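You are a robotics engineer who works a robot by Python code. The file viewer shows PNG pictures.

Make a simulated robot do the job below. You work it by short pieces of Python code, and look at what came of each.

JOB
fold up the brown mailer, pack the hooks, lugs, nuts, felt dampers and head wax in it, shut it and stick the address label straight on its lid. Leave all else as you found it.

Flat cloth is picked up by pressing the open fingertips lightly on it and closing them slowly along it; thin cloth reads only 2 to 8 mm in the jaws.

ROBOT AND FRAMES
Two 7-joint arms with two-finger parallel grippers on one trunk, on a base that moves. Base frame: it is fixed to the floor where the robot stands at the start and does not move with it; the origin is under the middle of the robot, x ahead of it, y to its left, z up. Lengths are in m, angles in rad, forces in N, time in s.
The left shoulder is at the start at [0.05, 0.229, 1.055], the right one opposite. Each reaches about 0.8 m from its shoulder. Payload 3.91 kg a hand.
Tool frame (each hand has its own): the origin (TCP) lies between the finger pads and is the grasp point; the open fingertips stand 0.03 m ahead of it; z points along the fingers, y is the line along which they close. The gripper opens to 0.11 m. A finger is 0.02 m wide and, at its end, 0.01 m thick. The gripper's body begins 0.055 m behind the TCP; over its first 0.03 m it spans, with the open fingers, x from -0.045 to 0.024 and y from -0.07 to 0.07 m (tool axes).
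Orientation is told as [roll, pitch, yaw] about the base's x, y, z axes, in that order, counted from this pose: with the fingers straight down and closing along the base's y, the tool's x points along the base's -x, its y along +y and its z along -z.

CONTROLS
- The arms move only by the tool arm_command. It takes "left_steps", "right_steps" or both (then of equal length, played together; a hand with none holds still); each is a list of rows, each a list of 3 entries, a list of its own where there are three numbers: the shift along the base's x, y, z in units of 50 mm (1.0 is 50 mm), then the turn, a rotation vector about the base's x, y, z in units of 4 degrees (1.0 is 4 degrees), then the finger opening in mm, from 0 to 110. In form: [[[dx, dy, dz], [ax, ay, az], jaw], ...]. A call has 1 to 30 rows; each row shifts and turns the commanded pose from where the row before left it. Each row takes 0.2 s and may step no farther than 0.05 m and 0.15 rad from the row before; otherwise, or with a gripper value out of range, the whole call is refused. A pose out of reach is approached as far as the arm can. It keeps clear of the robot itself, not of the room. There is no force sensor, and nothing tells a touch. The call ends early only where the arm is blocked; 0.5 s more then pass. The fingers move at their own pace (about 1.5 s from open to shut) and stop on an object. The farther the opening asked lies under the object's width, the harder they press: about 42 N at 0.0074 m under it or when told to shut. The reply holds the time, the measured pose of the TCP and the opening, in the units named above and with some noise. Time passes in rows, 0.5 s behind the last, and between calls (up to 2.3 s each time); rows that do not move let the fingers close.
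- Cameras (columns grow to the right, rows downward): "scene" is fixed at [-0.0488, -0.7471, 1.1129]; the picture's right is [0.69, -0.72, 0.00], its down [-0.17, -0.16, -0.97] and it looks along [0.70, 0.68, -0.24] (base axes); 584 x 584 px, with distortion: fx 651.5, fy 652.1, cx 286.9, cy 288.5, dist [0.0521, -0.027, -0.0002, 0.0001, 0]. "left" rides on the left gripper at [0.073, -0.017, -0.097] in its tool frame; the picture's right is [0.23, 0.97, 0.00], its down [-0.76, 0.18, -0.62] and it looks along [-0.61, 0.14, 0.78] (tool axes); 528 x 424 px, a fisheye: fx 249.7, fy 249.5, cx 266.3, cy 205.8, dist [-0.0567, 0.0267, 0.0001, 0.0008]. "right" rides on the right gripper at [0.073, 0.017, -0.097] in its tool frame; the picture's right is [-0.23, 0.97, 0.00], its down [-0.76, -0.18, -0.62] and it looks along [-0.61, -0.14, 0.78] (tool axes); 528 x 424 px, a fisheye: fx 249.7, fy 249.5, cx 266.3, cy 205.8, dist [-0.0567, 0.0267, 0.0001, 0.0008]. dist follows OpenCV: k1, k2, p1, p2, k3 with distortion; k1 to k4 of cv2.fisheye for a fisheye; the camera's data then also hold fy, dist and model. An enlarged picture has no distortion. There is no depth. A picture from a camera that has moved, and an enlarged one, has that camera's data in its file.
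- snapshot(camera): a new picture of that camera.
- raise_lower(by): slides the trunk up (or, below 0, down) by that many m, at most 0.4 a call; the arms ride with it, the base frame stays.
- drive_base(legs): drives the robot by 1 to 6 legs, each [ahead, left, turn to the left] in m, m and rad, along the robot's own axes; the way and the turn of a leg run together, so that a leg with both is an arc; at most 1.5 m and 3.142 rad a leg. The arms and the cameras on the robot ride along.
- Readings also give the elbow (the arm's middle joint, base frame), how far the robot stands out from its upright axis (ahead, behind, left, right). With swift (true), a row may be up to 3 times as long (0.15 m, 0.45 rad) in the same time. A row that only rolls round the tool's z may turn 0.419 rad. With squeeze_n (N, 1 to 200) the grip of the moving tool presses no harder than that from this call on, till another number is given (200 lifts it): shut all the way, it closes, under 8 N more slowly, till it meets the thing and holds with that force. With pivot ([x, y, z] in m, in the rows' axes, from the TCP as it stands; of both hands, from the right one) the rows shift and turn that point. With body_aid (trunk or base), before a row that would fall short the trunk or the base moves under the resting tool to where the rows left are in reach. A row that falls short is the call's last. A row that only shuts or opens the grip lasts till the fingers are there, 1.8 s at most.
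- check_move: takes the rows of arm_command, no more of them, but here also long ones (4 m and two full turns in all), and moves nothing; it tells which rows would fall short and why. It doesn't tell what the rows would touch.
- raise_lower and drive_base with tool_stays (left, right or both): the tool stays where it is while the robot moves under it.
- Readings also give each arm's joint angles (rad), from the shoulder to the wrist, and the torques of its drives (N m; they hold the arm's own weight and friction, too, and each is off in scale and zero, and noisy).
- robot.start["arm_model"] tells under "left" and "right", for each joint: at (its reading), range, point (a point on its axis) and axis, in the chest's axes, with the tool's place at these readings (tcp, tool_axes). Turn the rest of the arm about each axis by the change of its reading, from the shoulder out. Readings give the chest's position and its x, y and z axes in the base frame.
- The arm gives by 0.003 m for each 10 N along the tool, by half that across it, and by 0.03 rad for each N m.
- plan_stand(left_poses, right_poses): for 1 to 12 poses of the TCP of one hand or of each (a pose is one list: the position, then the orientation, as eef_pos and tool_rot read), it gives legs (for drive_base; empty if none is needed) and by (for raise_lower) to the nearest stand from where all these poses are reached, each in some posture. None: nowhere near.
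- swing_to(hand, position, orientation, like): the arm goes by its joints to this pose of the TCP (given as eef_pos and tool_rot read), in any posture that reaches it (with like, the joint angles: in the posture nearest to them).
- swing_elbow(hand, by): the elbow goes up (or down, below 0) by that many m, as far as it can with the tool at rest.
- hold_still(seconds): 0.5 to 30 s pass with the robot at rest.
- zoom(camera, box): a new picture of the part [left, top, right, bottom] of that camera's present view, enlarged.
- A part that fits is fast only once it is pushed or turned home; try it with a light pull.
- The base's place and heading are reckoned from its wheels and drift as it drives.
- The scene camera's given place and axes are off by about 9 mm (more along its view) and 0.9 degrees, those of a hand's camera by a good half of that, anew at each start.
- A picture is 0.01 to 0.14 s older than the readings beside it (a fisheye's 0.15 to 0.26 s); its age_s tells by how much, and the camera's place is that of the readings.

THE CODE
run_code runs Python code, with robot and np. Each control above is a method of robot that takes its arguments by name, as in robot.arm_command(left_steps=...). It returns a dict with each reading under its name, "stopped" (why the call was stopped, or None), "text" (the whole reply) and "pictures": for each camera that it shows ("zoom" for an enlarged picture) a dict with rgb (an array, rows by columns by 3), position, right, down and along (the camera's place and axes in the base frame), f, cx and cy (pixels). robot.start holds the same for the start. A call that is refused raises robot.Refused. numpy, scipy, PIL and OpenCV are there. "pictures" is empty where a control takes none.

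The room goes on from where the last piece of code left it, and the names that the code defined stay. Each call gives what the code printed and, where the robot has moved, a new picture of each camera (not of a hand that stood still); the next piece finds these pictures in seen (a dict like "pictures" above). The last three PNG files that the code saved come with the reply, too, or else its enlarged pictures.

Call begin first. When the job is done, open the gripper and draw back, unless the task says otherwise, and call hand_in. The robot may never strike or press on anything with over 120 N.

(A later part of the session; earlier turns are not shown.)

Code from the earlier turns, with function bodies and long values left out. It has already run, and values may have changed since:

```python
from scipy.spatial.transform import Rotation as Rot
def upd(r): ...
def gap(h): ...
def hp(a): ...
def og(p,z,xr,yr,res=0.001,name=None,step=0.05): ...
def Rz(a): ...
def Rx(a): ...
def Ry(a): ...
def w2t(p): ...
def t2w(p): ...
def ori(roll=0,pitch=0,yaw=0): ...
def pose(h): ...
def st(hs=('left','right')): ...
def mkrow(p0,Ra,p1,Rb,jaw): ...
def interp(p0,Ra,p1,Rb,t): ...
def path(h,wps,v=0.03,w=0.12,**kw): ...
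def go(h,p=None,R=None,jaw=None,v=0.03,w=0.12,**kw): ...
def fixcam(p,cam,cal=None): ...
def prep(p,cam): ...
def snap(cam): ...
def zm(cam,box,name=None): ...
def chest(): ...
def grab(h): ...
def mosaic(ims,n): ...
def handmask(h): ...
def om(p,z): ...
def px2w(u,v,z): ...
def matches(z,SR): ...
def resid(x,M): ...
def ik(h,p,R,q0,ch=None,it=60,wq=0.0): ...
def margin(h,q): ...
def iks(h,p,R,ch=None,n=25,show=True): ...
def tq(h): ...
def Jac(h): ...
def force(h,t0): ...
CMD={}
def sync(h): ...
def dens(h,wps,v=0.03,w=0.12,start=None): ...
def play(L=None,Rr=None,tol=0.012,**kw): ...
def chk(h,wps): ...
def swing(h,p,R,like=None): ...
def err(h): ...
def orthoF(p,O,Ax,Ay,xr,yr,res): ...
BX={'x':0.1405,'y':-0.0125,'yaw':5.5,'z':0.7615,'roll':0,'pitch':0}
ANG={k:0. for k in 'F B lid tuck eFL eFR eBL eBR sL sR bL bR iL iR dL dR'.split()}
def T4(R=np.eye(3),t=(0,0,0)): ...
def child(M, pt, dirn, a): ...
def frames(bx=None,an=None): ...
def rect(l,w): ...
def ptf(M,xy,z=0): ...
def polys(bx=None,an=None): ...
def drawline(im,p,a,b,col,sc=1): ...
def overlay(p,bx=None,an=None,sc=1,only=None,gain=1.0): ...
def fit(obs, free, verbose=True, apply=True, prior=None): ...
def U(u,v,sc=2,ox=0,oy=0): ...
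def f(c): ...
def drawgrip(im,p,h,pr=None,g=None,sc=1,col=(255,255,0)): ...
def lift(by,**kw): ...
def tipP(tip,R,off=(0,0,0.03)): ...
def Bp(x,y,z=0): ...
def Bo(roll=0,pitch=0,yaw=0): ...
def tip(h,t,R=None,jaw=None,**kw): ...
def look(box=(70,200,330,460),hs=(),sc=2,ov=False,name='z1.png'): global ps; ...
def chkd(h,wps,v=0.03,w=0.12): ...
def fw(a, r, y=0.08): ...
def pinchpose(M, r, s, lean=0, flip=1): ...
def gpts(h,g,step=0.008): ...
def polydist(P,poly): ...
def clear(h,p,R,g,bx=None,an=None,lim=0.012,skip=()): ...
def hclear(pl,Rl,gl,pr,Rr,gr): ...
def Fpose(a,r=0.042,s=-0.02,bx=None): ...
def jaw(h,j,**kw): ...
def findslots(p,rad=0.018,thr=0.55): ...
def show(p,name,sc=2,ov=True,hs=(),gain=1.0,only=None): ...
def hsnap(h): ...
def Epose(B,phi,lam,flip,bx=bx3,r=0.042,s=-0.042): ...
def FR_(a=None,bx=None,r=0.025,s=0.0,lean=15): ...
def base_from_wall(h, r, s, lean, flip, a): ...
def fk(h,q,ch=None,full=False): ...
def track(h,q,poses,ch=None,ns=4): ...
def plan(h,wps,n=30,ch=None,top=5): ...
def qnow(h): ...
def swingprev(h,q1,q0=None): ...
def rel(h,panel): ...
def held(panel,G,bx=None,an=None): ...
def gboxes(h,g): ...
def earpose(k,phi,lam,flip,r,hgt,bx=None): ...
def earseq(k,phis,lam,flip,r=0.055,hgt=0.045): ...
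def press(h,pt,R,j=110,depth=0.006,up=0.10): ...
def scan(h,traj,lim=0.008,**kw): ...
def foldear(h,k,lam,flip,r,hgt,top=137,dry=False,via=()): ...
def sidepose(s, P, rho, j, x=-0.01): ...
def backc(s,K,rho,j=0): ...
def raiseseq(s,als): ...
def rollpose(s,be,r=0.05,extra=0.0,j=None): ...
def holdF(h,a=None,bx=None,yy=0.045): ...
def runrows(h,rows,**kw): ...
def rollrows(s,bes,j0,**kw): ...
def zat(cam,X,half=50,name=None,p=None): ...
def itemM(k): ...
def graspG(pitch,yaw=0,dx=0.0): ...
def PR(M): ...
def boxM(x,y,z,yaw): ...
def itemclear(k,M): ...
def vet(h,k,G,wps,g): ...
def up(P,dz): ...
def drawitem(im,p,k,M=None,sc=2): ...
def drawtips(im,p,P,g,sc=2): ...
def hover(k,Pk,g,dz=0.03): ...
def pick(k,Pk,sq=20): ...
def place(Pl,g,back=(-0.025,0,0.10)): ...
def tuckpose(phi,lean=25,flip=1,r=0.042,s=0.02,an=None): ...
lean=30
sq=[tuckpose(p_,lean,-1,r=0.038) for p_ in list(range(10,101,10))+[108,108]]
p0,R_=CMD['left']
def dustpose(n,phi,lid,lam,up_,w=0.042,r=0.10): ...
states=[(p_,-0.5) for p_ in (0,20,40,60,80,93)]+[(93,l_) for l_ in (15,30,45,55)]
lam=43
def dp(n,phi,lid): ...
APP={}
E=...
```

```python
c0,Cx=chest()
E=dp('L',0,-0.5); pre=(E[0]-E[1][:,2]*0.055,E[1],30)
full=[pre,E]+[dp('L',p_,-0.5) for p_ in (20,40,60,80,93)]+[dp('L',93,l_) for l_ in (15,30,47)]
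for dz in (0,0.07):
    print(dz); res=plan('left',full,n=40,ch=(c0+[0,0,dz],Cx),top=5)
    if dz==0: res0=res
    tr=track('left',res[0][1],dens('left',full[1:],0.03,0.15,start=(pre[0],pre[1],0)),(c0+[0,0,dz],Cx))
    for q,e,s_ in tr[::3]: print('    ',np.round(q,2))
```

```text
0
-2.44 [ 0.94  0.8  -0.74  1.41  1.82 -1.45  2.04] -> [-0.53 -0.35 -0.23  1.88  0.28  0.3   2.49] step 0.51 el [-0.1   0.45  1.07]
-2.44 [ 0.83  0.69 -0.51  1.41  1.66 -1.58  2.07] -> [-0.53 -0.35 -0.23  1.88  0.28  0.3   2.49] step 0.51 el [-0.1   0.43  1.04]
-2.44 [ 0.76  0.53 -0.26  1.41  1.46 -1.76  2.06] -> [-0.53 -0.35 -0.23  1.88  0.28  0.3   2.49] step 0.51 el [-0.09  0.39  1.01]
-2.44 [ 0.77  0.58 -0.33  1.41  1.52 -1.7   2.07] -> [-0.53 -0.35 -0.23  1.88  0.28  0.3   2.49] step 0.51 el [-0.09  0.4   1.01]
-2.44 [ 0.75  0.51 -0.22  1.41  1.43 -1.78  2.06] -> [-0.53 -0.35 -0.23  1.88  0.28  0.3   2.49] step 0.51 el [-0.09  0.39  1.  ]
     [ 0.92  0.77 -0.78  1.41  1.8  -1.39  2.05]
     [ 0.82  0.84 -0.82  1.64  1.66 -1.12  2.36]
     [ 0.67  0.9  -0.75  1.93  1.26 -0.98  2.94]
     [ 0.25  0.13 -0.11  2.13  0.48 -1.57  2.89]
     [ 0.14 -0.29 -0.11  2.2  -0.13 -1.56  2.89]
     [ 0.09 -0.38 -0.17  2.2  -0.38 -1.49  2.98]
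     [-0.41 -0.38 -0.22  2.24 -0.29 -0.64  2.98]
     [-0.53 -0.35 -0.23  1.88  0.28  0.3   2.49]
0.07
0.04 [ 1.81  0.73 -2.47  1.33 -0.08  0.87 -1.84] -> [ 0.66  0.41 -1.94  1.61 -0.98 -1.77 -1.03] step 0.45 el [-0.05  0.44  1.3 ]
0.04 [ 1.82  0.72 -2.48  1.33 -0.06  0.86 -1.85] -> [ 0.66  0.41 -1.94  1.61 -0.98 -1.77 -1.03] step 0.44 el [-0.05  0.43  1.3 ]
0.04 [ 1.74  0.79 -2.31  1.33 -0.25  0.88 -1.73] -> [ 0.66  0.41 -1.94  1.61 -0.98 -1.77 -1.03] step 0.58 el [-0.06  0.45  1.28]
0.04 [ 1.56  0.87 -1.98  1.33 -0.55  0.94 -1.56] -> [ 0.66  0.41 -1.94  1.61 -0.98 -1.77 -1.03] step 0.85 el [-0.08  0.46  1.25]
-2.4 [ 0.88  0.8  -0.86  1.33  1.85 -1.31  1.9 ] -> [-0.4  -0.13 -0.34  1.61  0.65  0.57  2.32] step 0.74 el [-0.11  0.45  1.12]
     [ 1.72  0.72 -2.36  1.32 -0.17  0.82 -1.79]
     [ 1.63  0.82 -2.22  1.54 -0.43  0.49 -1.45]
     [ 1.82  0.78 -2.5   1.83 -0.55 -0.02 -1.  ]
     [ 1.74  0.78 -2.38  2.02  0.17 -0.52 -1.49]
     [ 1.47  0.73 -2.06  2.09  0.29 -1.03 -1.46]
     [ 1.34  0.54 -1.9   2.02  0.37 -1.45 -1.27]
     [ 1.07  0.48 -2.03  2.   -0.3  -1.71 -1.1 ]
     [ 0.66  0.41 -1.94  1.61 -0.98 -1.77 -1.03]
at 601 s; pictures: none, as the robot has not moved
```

```python
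p0,R_=CMD['left']; go('left',p0+[-0.02,0.10,-0.02],None,v=0.02)
lift(0.075,tool_stays='both'); st()
for up_,lam,w_,r_,lmax in ((1,43,0.042,0.102,47),(-1,44,0.044,0.098,44)):
  dq=lambda n,phi,lid: dustpose(n,phi,lid,lam,up_,w_,r_)
  for h,n,s_ in (('left','L',1),('right','R',-1)):
    E=dq(n,0,-0.5); pre=(E[0]-E[1][:,2]*0.055,E[1],30)
    if up_==1: via=[(np.array([0.06,s_*0.22,0.97]),ori(0,0,-s_*90),30),(np.array([0.07,s_*0.19,0.97]),dq(n,90,0)[1]),(np.array([0.10,s_*0.22,0.98]),dq(n,55,0)[1]),(np.array([0.15,s_*0.24,0.99]),dq(n,25,0)[1]),pre]
    else: via=[(np.array([0.08,s_*0.25,1.0]),dq(n,20,0)[1],30),pre]
    print(up_,h,scan(h,dens(h,via+[E]),lim=0.012),chkd(h,via+[E]+[dq(n,p_,-0.5) for p_ in (30,60,93)]+[dq(n,93,l_) for l_ in (15,30,lmax)])[:170])
    print('    ',clear(h,*dq(n,93,lmax),3,None,{'dL':93,'dR':93,'lid':lmax},lim=0.02,skip=('d'+n,)))
```

```text
left [0.0728 0.1709 1.021 ] [  69.8  -11.7 -114.2] gap 0.0359 q [ 0.7   1.19 -1.43  2.33 -0.47 -0.67  0.19] el [-0.21  0.52  1.17]
right [ 0.0187 -0.2675  0.9488] [ -0.1 -10.   19.8] gap 0.0298 q [ 1.71  1.2  -2.25  2.21  1.12 -0.98  0.8 ] el [-0.16 -0.5   1.28]
t 604.2 stopped None chest [-0.3356  0.0055  1.2724]
1 left {} left hand would fall short: row 13, 14, 15, 16, 17, 18 (row 13: joint 3, 7 at its end (1 is at the shoulder); short by 0.022 m and 0.209 rad; another posture of the arm r
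     {'tuck': (16, 'body')}
1 right {} right hand would fall short: row 13, 14, 15, 16, 17, 18, 19 (row 13: joint 3 at its end (1 is at the shoulder); short by 0.01 m and 0.105 rad; another posture of the arm 
     {'tuck': (16, 'body')}
-1 left {} every row is in reach
     {'tuck': (5, 'back')}
-1 right {} every row is in reach
     {'tuck': (5, 'back')}
at 604 s; pictures: scene, left
```

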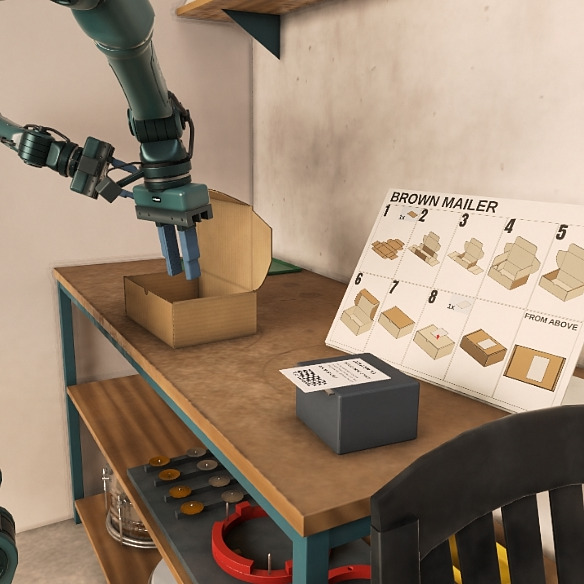

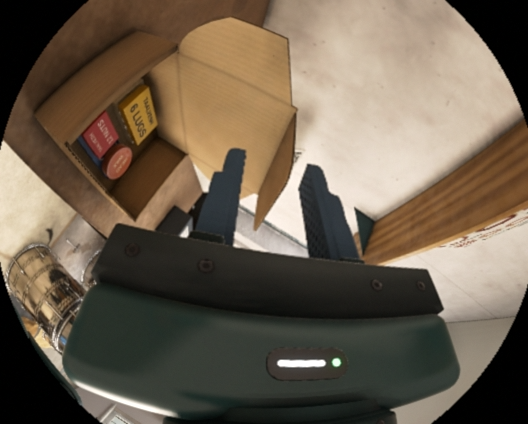

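```python
def dp(n,phi,lid): return dustpose(n,phi,lid,44,-1,0.044,0.098)
w={}
for p_,l_ in [(p_,-0.5) for p_ in range(0,94,6)]+[(93,l_) for l_ in range(0,49,3)]:
    for kk,v in clear('left',*dp('L',p_,l_),3,None,{'dL':p_,'dR':p_,'lid':l_},lim=0.02,skip=('dL',)).items():
        if kk not in w or v[0]<w[kk][0]: w[kk]=(*v,p_,l_)
print(w)
TR={}
for h,n,s_ in (('left','L',1),('right','R',-1)):
    E=dp(n,0,-0.5); pre=(E[0]-E[1][:,2]*0.055,E[1],34)
    path(h,[(np.array([0.08,s_*0.25,1.0]),dp(n,20,0)[1],34),pre])
pl=hsnap('left'); pr=snap('right'); print(err('left'),err('right'))
mosaic([overlay(pl,sc=2)[0:560,128:928],overlay(pr,sc=2)[0:560,128:928]],2).save('z1.png')
```

```text
{'tuck': (5, 'back', 93, 0), 'F': (19, 'fin+', 93, 48), 'eFL': (20, 'fin+', 93, 48), 'sL': (16, 'fin+', 93, 48), 'bL': (17, 'fin+', 93, 48), 'iL': (17, 'fin+', 93, 48)}
(array([ 1.3, -2.3, -0.7]), array([ 0. , -0. , -0.1])) (array([1.6, 0.4, 1.1]), array([ 0. , -0.3,  0.3]))
at 612 s; pictures: scene, right, left, z1.png
```

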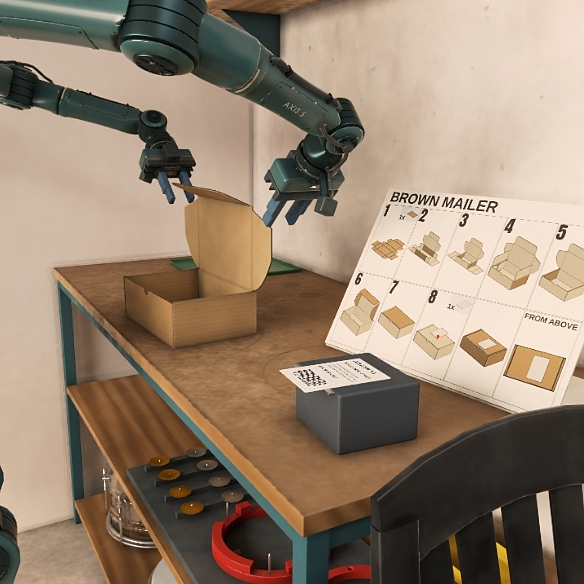

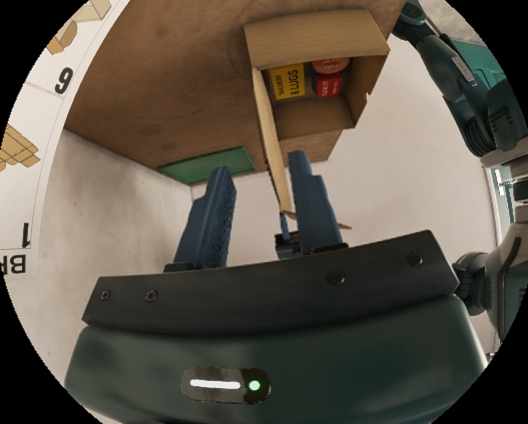

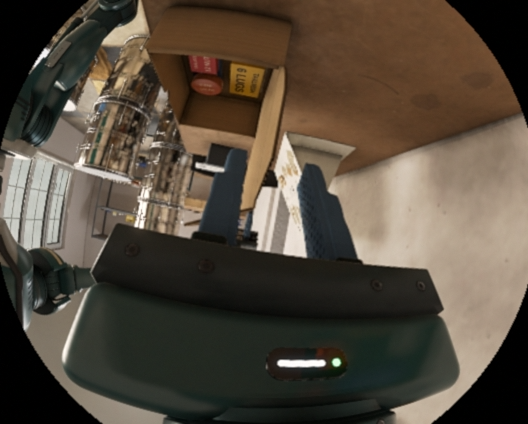

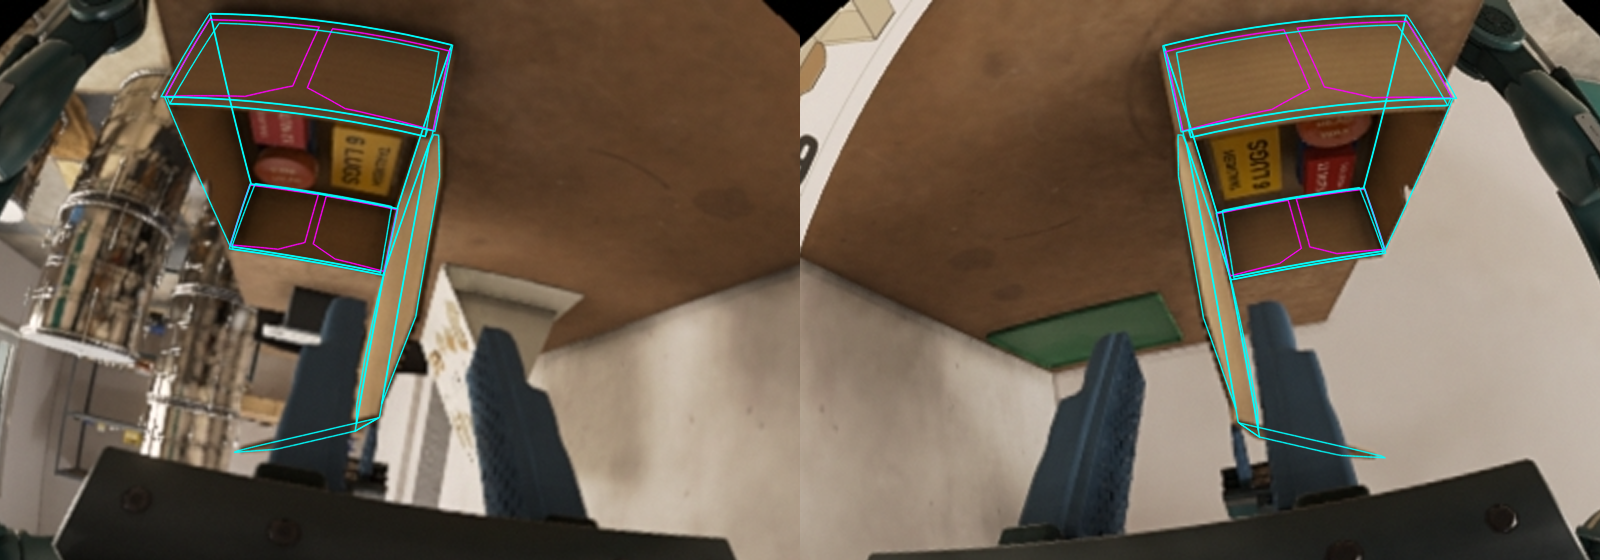

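```python
st()
print(BX, ANG)
```

```text
left [0.1913 0.2258 0.9963] [ -0.7 -46.  -85.7] gap 0.0341 q [ 1.28  0.88 -1.57  1.31  2.28 -1.04 -1.42] el [-0.09  0.46  1.21]
right [ 0.2214 -0.2047  0.9981] [  0.3 -46.   94. ] gap 0.0339 q [ 1.42  0.74 -1.81  1.05  2.51 -1.16 -1.66] el [-0.04 -0.42  1.23]
t 611.6 stopped None chest [-0.3364  0.0048  1.2716]
{'x': np.float64(0.12442163487668233), 'y': np.float64(0.005968674641222998), 'yaw': np.float64(3.934551946337248), 'z': 0.7615, 'roll': 0, 'pitch': 0} {'F': 90, 'B': 90, 'lid': -0.5, 'tuck': 67, 'eFL': 90, 'eFR': 90, 'eBL': 90, 'eBR': 90, 'sL': 90, 'sR': 90, 'bL': 90, 'bR': 90, 'iL': 90, 'iR': 90, 'dL': 0.0, 'dR': 0.0}
at 612 s; pictures: none, as the robot has not moved
```

```python
for n in 'LR': 
    p,R=dp(n,0,-0.5); print(n,np.round(p,4), np.round(CMD['left' if n=='L' else 'right'][0],4))
L=dens('left',[(*dp('L',0,-0.5),34)],0.01,0.1); Rr=dens('right',[(*dp('R',0,-0.5),34)],0.01,0.1)
play(L,Rr); print(err('left'),err('right'))
pl=hsnap('left'); pr=hsnap('right'); show(pl,'a.png',hs=('left',)); show(pr,'b.png',hs=('right',)); look((60,130,330,400),hs=('left','right'),ov=True,name='c.png')
```

```text
L [0.1924 0.1886 0.9588] [0.19   0.2281 0.997 ]
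R [ 0.2168 -0.1657  0.9588] [ 0.2198 -0.2051  0.997 ]
(array([-0.4,  0.1,  0.2]), array([ 0. , -0. , -0.1])) (array([2.5, 0.5, 0.3]), array([ 0. , -0.1,  0.2]))
at 614 s; pictures: scene, right, left, a.png, b.png, c.png
```

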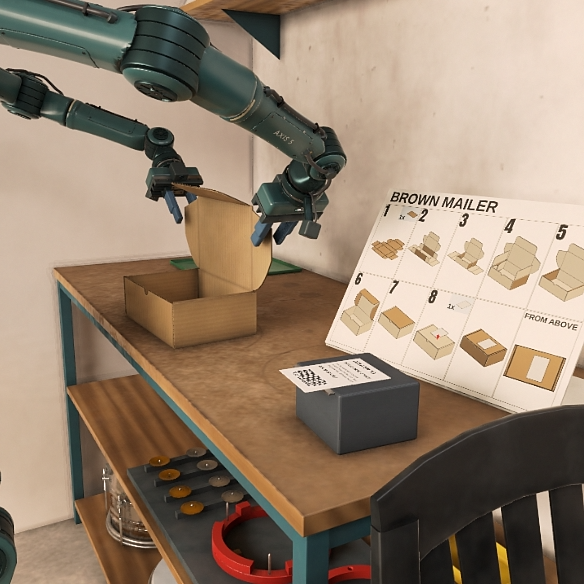

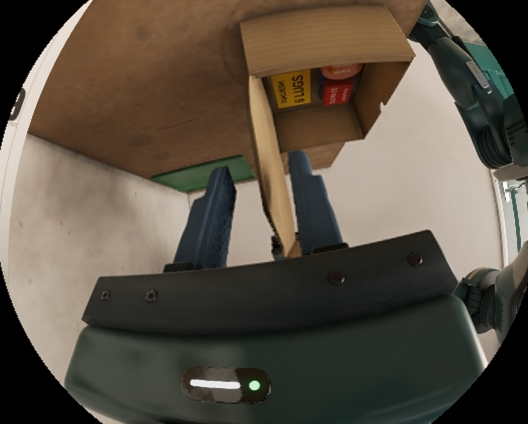

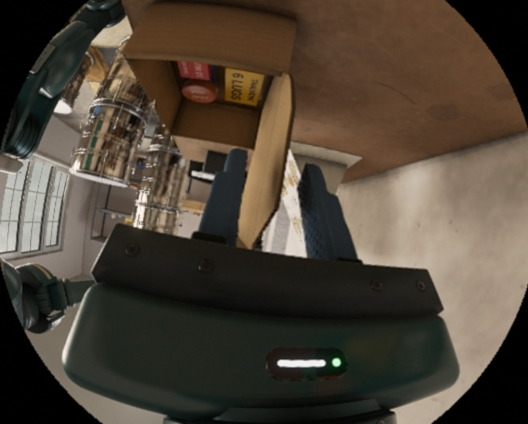

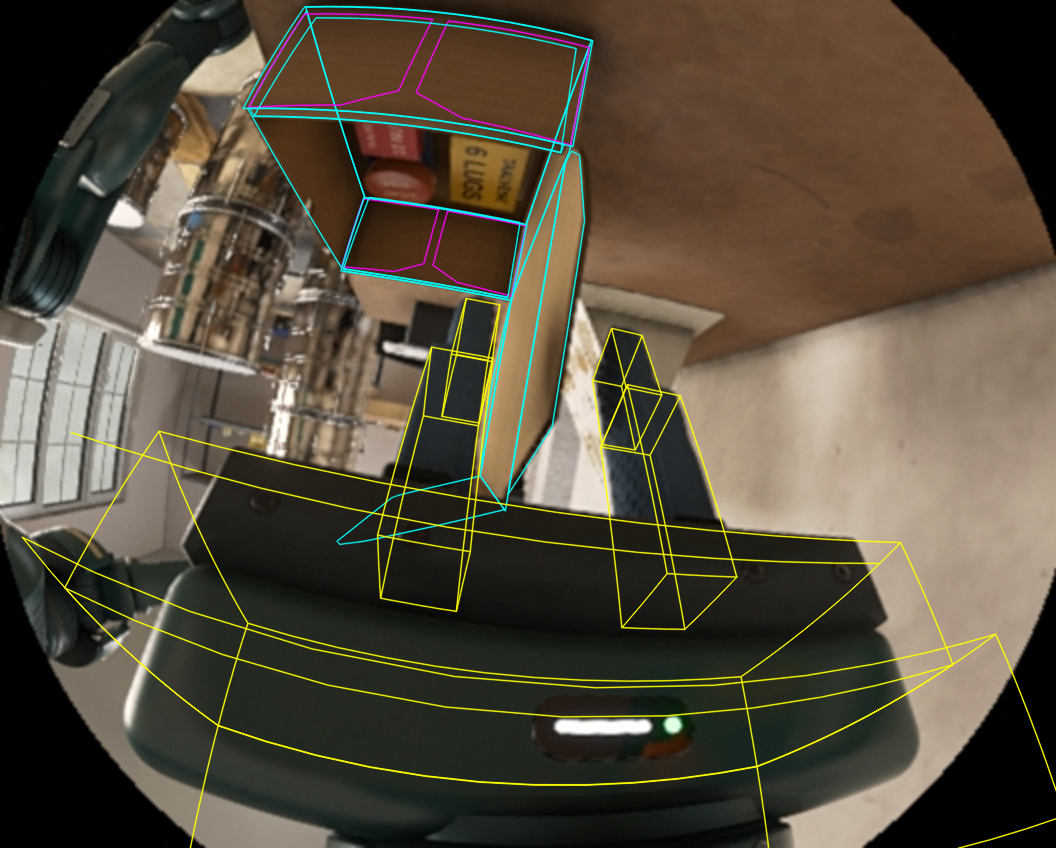

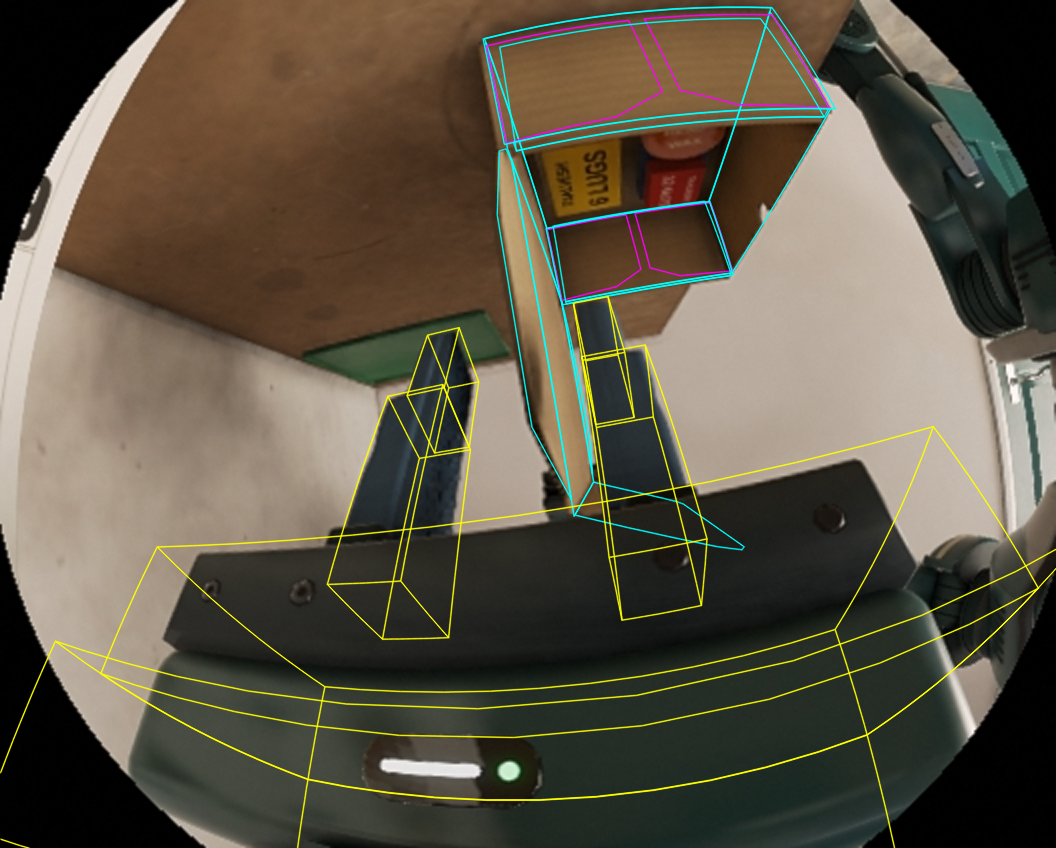

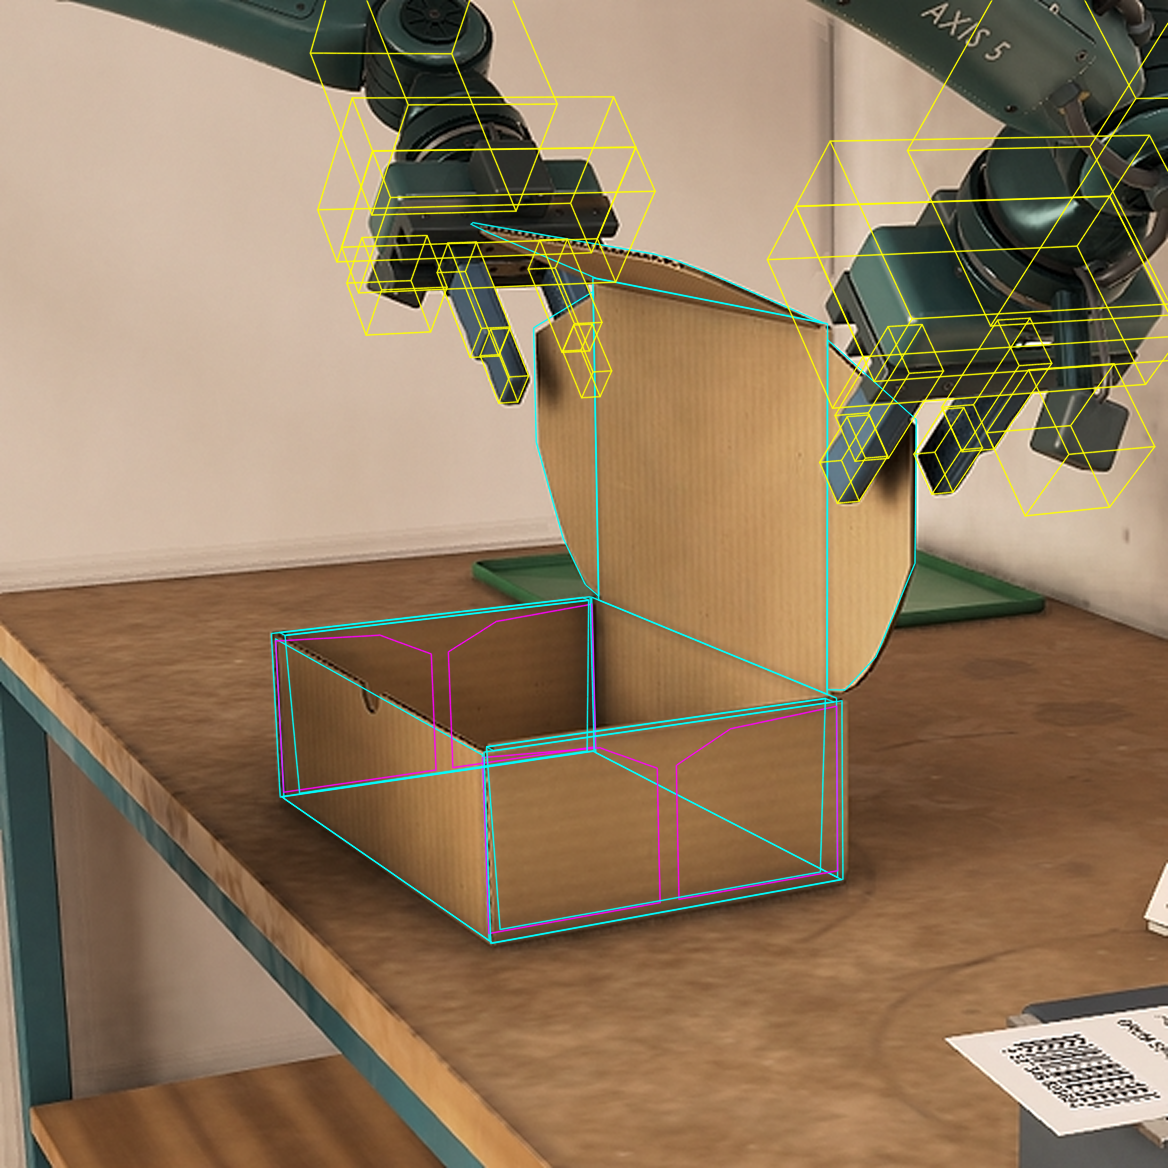

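```python
play([(*CMD['left'],0)],[(*CMD['right'],0)]); print(gap('left'),gap('right'),err('left'),err('right'))
phs=np.arange(5,46,5.)
play([(*dp('L',a,-0.5),0) for a in phs],[(*dp('R',a,-0.5),0) for a in phs])
print(gap('left'),gap('right'),err('left'),err('right'))
ANG['dL']=ANG['dR']=45
pl=hsnap('left'); pr=hsnap('right'); show(pl,'a.png'); show(pr,'b.png'); look((60,130,330,400),ov=True,name='c.png')
```

```text
0.0019 0.002 (array([-0.1,  0.4,  0.7]), array([ 0.1, -0.1, -0.1])) (array([2.2, 0.1, 0.4]), array([-0.1, -0.2,  0.3]))
0.0019 0.002 (array([-0.4,  0.7,  0.5]), array([-0.2, -0. , -0.2])) (array([ 2. , -0.2, -0.2]), array([ 0.1, -0.2,  0.3]))
at 619 s; pictures: scene, right, left, a.png, b.png, c.png
```

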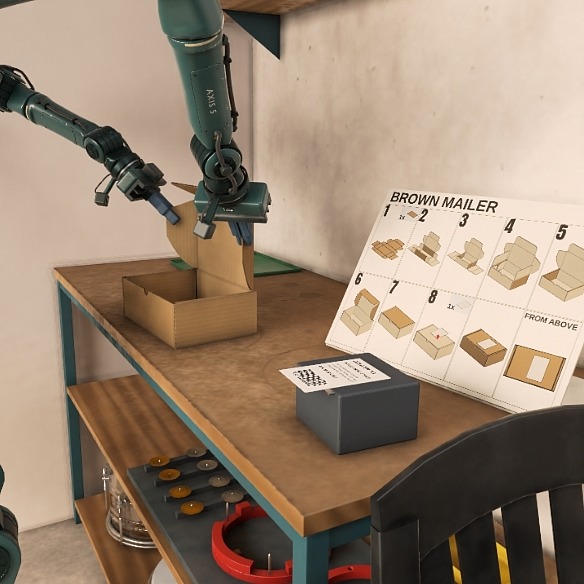

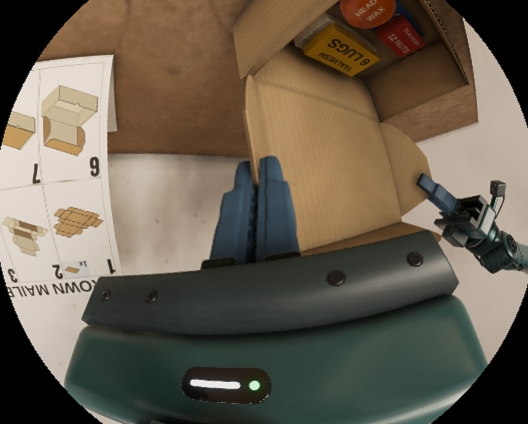

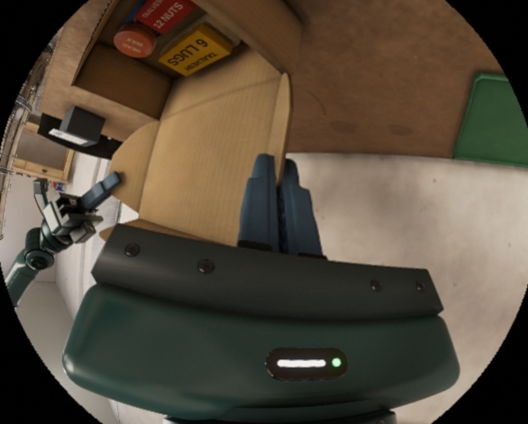

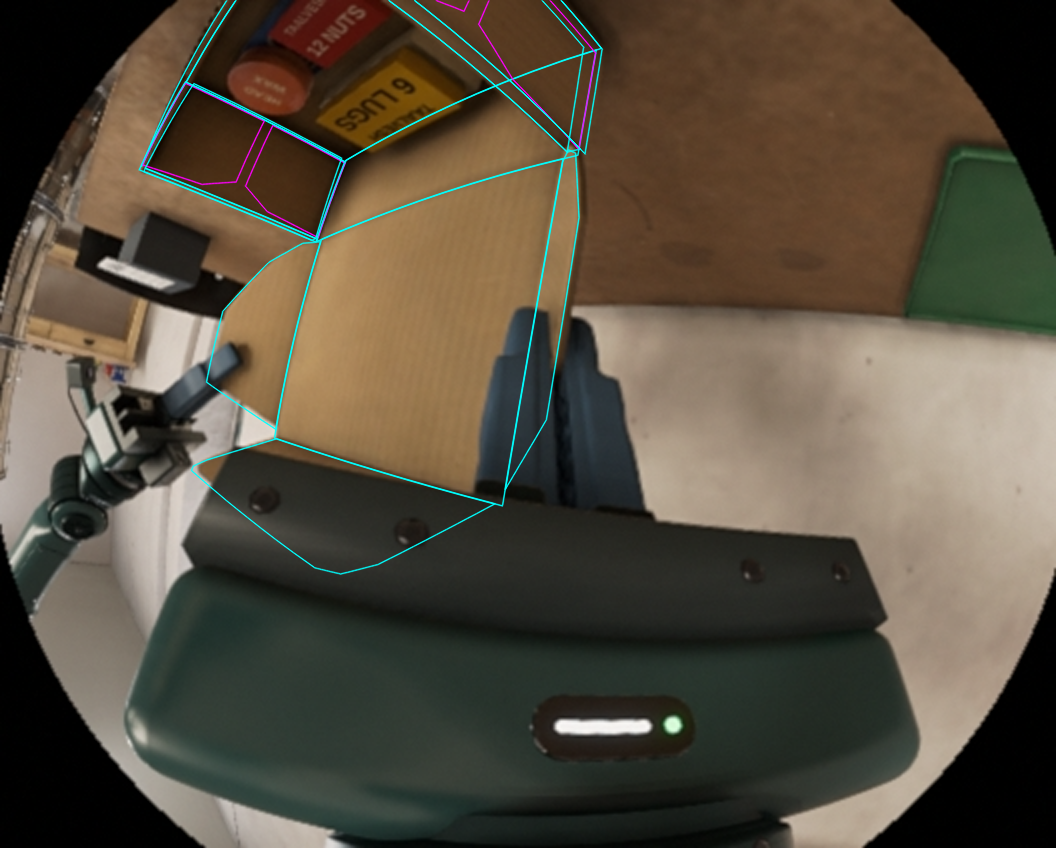

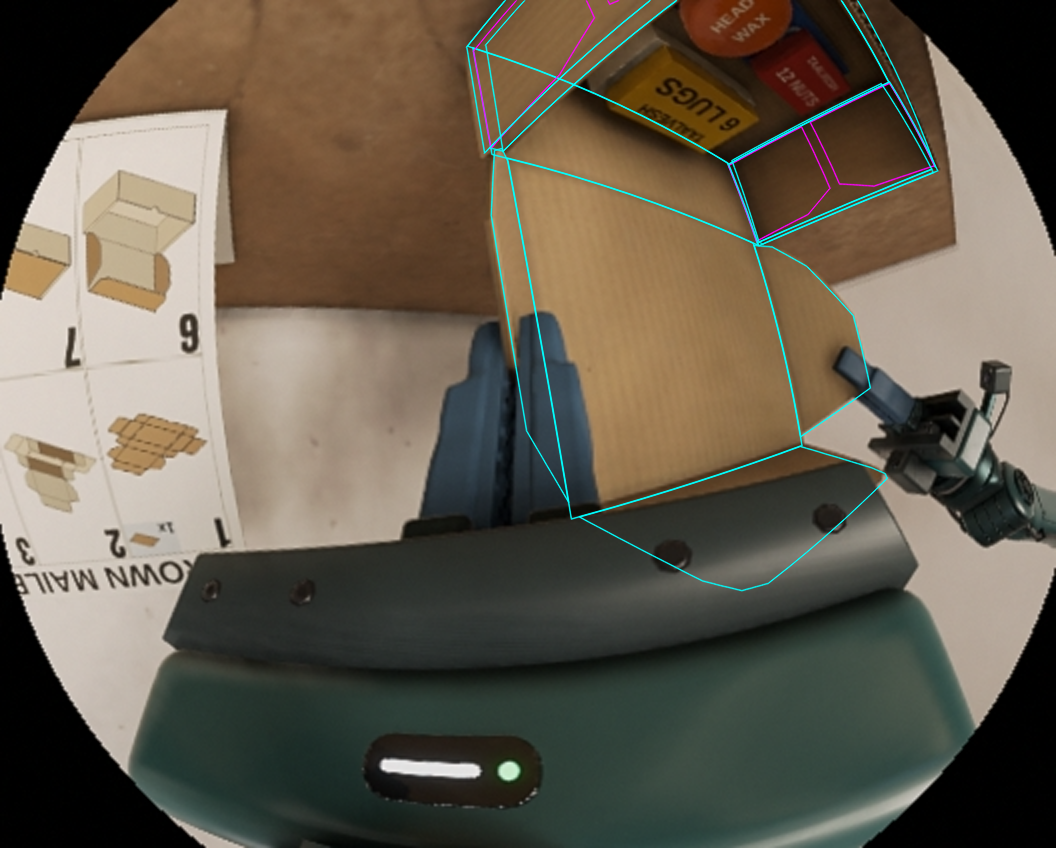

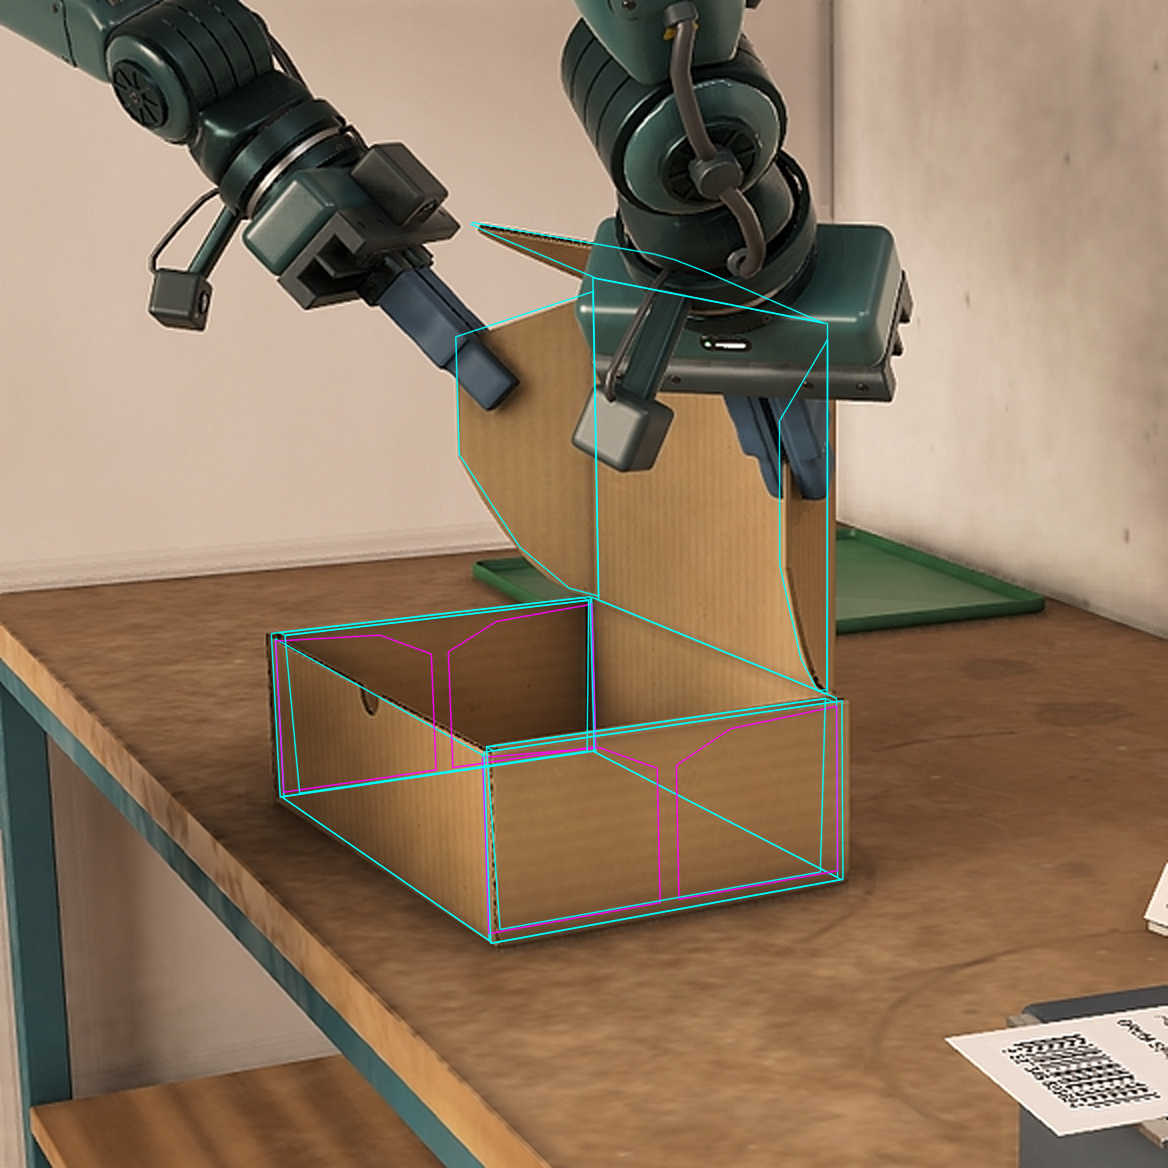

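```python
phs=np.linspace(50,93,10)
play([(*dp('L',a,-0.5),0) for a in phs],[(*dp('R',a,-0.5),0) for a in phs])
print(gap('left'),gap('right'),err('left'),err('right'))
ANG['dL']=ANG['dR']=93
pl=hsnap('left'); pr=hsnap('right'); show(pl,'a.png'); show(pr,'b.png'); look((60,130,330,400),ov=True,name='c.png')
```

```text
NOTE: ['right hand out of reach, approached as far as the arm can: row 2 (row 2: joint 3, 5 at its end (1 is at the shoulder); short by 0.006 m and 0.087 rad)']
OFF left [0.0085 0.0442 0.0007] 38.2
OFF right [ 0.0182 -0.0458 -0.0003] 43.6
left [0.1403 0.1595 0.9601] [ -0.2 -46.  -31.1] gap 0.0019 q [ 1.09  0.95 -1.62  2.    0.46 -0.68  0.95] el [-0.12  0.48  1.18]
right [ 0.1649 -0.1472  0.9591] [  0.4 -46.2  44.2] gap 0.002 q [ 1.81  0.7  -2.56  1.85  2.85  0.23 -1.09] el [-0.04 -0.41  1.32]
t 619.4 stopped None chest [-0.3354  0.0063  1.2749]
Traceback (most recent call last):
  File "code113", line 2, in <module>
    play([(*dp('L',a,-0.5),0) for a in phs],[(*dp('R',a,-0.5),0) for a in phs])
    ~~~~^^^^^^^^^^^^^^^^^^^^^^^^^^^^^^^^^^^^^^^^^^^^^^^^^^^^^^^^^^^^^^^^^^^^^^^
  File "code17", line 34, in play
    st(); raise RuntimeError('move fell short')
          ^^^^^^^^^^^^^^^^^^^^^^^^^^^^^^^^^^^^^
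RuntimeError: move fell short
at 619 s; pictures: scene, right, left
```

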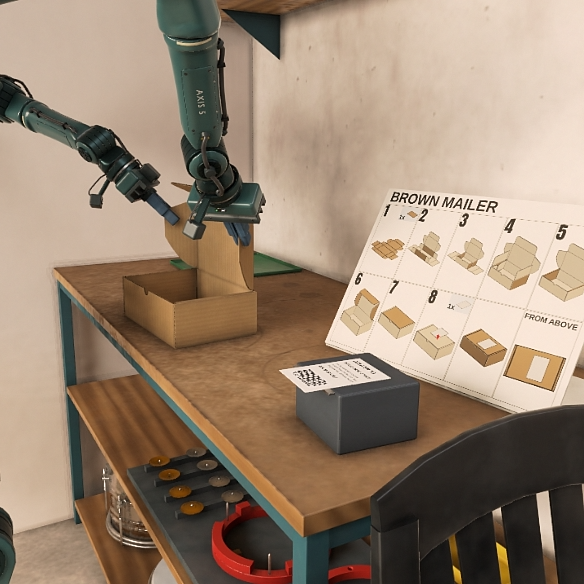

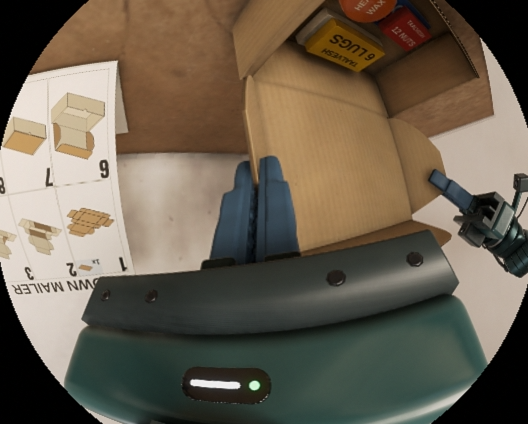

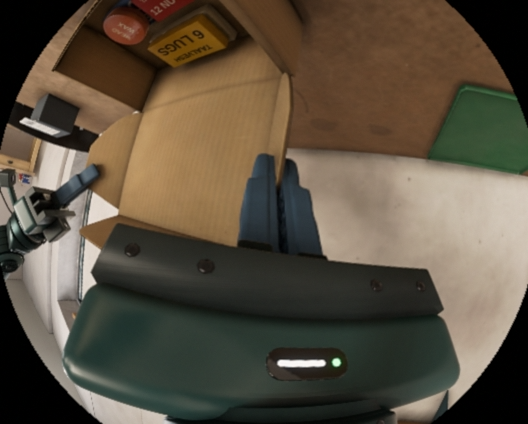

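```python
def selfmotion(h,q0,p,R,sgn,n=60,step=0.06):
    q=np.array(q0,float); out=[]; prev=None
    for i in range(n):
        pp,RR,pts,axs=fk(h,q,None,True); J=np.vstack([np.cross(axs,pp-pts).T,axs.T]); v=np.linalg.svd(J)[2][-1]
        if prev is None:
            e0=pts[3][2]; e1=fk(h,q+1e-3*v,None,True)[2][3][2]
            if (e1-e0)*sgn<0: v=-v
        elif v@prev<0: v=-v
        prev=v; q=q+step*v
        for _ in range(5):
            pp,RR,pts,axs=fk(h,q,None,True); J=np.vstack([np.cross(axs,pp-pts).T,axs.T])
            e=np.r_[p-pp,Rot.from_matrix(R@RR.T).as_rotvec()]; q=q+np.linalg.pinv(J)@e
        out.append((q.copy(),fk(h,q,None,True)[2][3]))
    return out
q0=qnow('right'); p,R=fk('right',q0)[:2]
for q,e in selfmotion('right',q0,p,R,-1,90)[::4]: print(np.round(q,2),np.round(e,3))
```

```text
[ 1.8   0.71 -2.54  1.85  2.89  0.23 -1.14] [-0.04  -0.412  1.314]
[ 1.77  0.74 -2.49  1.85  3.04  0.22 -1.32] [-0.044 -0.419  1.306]
[ 1.74  0.77 -2.44  1.85  3.18  0.22 -1.5 ] [-0.049 -0.425  1.299]
[ 1.7   0.8  -2.39  1.85  3.33  0.22 -1.67] [-0.054 -0.431  1.29 ]
[ 1.66  0.82 -2.33  1.85  3.47  0.23 -1.85] [-0.059 -0.437  1.282]
[ 1.61  0.85 -2.26  1.85  3.61  0.25 -2.02] [-0.064 -0.443  1.271]
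[ 1.55  0.88 -2.17  1.85  3.73  0.28 -2.19] [-0.071 -0.449  1.26 ]
[ 1.47  0.91 -2.07  1.85  3.84  0.31 -2.35] [-0.078 -0.454  1.246]
[ 1.38  0.94 -1.94  1.85  3.94  0.36 -2.5 ] [-0.087 -0.459  1.23 ]
[ 1.27  0.96 -1.8   1.85  4.    0.41 -2.63] [-0.096 -0.463  1.213]
[ 1.14  0.97 -1.64  1.85  4.05  0.46 -2.74] [-0.106 -0.464  1.194]
[ 1.01  0.97 -1.48  1.85  4.08  0.52 -2.83] [-0.116 -0.464  1.175]
[ 0.88  0.95 -1.31  1.85  4.1   0.59 -2.92] [-0.126 -0.462  1.155]
[ 0.75  0.93 -1.14  1.85  4.1   0.66 -3.  ] [-0.137 -0.457  1.134]
[ 0.63  0.88 -0.97  1.85  4.1   0.73 -3.08] [-0.148 -0.45   1.112]
[ 0.51  0.82 -0.81  1.85  4.09  0.81 -3.17] [-0.159 -0.438  1.089]
[ 0.41  0.74 -0.65  1.85  4.07  0.9  -3.25] [-0.171 -0.421  1.064]
[ 0.33  0.64 -0.51  1.85  4.03  1.   -3.35] [-0.182 -0.399  1.04 ]
[ 0.26  0.53 -0.37  1.85  3.99  1.1  -3.45] [-0.192 -0.371  1.017]
[ 0.22  0.4  -0.25  1.85  3.93  1.2  -3.55] [-0.2   -0.337  0.998]
[ 0.19  0.27 -0.13  1.85  3.86  1.3  -3.66] [-0.205 -0.3    0.984]
[ 0.18  0.13 -0.02  1.85  3.79  1.39 -3.77] [-0.207 -0.261  0.976]
[ 0.19 -0.01  0.09  1.85  3.7   1.47 -3.89] [-0.206 -0.22   0.974]
at 619 s; pictures: none, as the robot has not moved
```

```python
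play(None,[(*dp('R',a,-0.5),0) for a in (47,42,36,30,25)]); st()
r=upd(robot.swing_elbow(hand='right',by=-0.08)); print(r['text'][:400]); st(); print(err('right'))
```

```text
left [0.1399 0.16   0.961 ] [ -0.5 -45.6 -30.8] gap 0.0019 q [ 1.14  0.96 -1.65  2.03  0.5  -0.7   0.95] el [-0.12  0.48  1.18]
right [ 0.1912 -0.1609  0.96  ] [  0.9 -45.6  68.1] gap 0.002 q [ 1.54  0.85 -2.08  1.55  2.44 -0.45 -1.18] el [-0.06 -0.44  1.24]
t 620.8 stopped None chest [-0.3364  0.0059  1.2633]
time_s: 622.1
left_eef_pos: [0.7294, 0.366, 0.961]
left_tool_rot: [-0.008, -0.796, -0.822]
left_finger_gap: 0.0019
left_joint angles: [1.134, 0.962, -1.649, 2.025, 0.499, -0.696, 0.951]
left_joint torques: [10.87, 0.31, 7.02, 0.19, 0.0, 0.74, -0.13]
left_elbow: [0.5732, 0.7454, 1.1817]
right_eef_pos: [0.688, 0.0436, 0.96]
right_tool_rot: [0.014, -0.792, 0.902]
right_finger_gap: 0.002
right_joint a
left [0.1401 0.1598 0.961 ] [ -0.5 -45.6 -30.8] gap 0.0019 q [ 1.13  0.96 -1.65  2.02  0.5  -0.7   0.95] el [-0.12  0.48  1.18]
right [ 0.191  -0.1612  0.96  ] [  0.8 -45.4  68. ] gap 0.002 q [ 1.08  0.91 -1.41  1.55  1.87 -0.71 -0.86] el [-0.1  -0.45  1.17]
t 622.1 stopped None chest [-0.3362  0.006   1.2649]
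(array([2.3, 0.3, 0.9]), array([-0.3,  0.3, -0.3]))
at 622 s; pictures: scene, right
```

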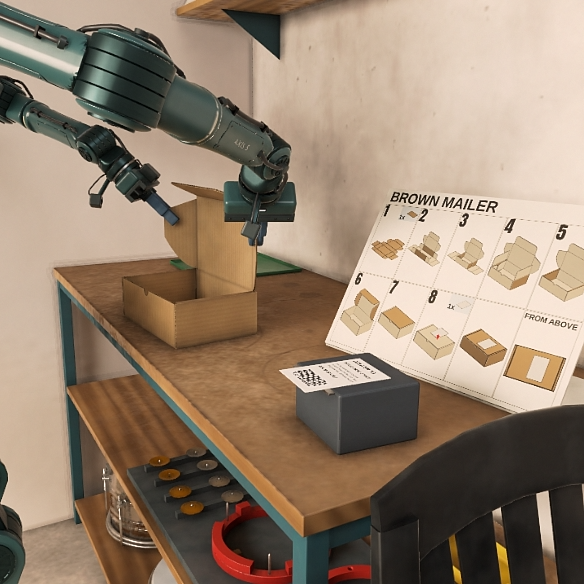

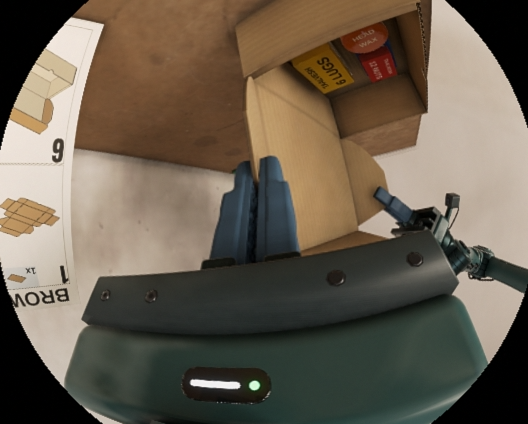

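```python
print(chk('right',[dp('R',a,-0.5) for a in np.linspace(30,93,14)])[:300])
for grp in ((30,35),(40,45),(50,55)):
    play(None,[(*dp('R',a,-0.5),0) for a in grp]); q=qnow('right'); print(grp,np.round(q,2))
    if q[4]>2.0: break
st()
```

```text
every row is in reach
(30, 35) [ 1.1   0.95 -1.51  1.69  1.6  -0.54 -0.46]
(40, 45) [ 1.09  0.97 -1.53  1.81  1.15 -0.5   0.09]
(50, 55) [ 0.97  0.95 -1.42  1.91  0.76 -0.63  0.53]
left [0.1394 0.1585 0.9585] [ -0.2 -45.8 -31. ] gap 0.0019 q [ 1.12  0.96 -1.65  2.01  0.48 -0.69  0.96] el [-0.12  0.48  1.18]
right [ 0.1635 -0.1406  0.9595] [  0.6 -45.6  38.5] gap 0.002 q [ 0.97  0.95 -1.42  1.91  0.76 -0.63  0.53] el [-0.12 -0.46  1.16]
t 624.6 stopped None chest [-0.3367  0.006   1.2708]
at 625 s; pictures: scene, right
```

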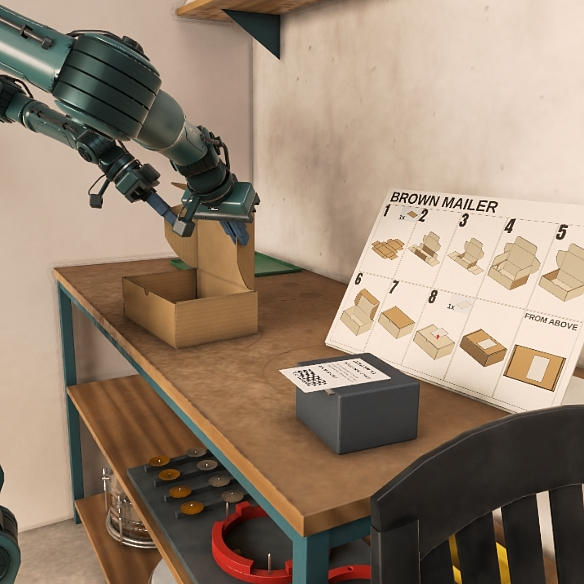

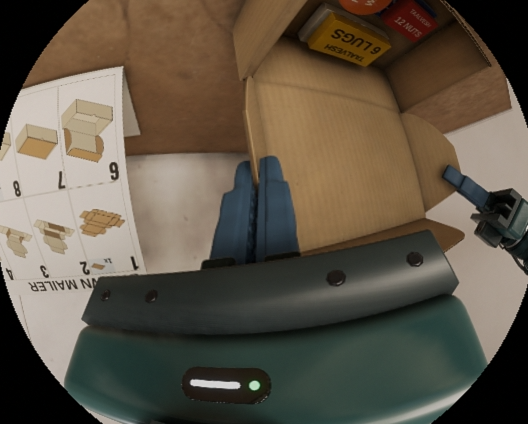

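```python
phs=np.linspace(59,93,9)
play([(*dp('L',a,-0.5),0) for a in phs],[(*dp('R',a,-0.5),0) for a in phs])
print(gap('left'),gap('right'),err('left'),err('right')); st()
ANG['dL']=ANG['dR']=93
pl=hsnap('left'); pr=hsnap('right'); show(pl,'a.png'); show(pr,'b.png'); look((60,130,330,400),ov=True,name='c.png')
```

```text
0.0019 0.002 (array([1.2, 0.2, 0.4]), array([-0. , -0.4,  0.5])) (array([1.4, 0.2, 0.7]), array([ 0.1, -0.3, -0.2]))
left [0.133  0.1155 0.9598] [ -0.1 -45.9   7.5] gap 0.0019 q [ 0.95  0.57 -1.51  1.99  0.18 -1.51  1.57] el [-0.07  0.39  1.11]
right [ 0.1481 -0.1011  0.9601] [  0.1 -45.8   0.6] gap 0.002 q [ 0.77  0.62 -1.28  1.99  0.14 -1.39  1.3 ] el [-0.09 -0.38  1.09]
t 626.8 stopped None chest [-0.3368  0.0055  1.2704]
at 628 s; pictures: scene, right, left, a.png, b.png, c.png
```

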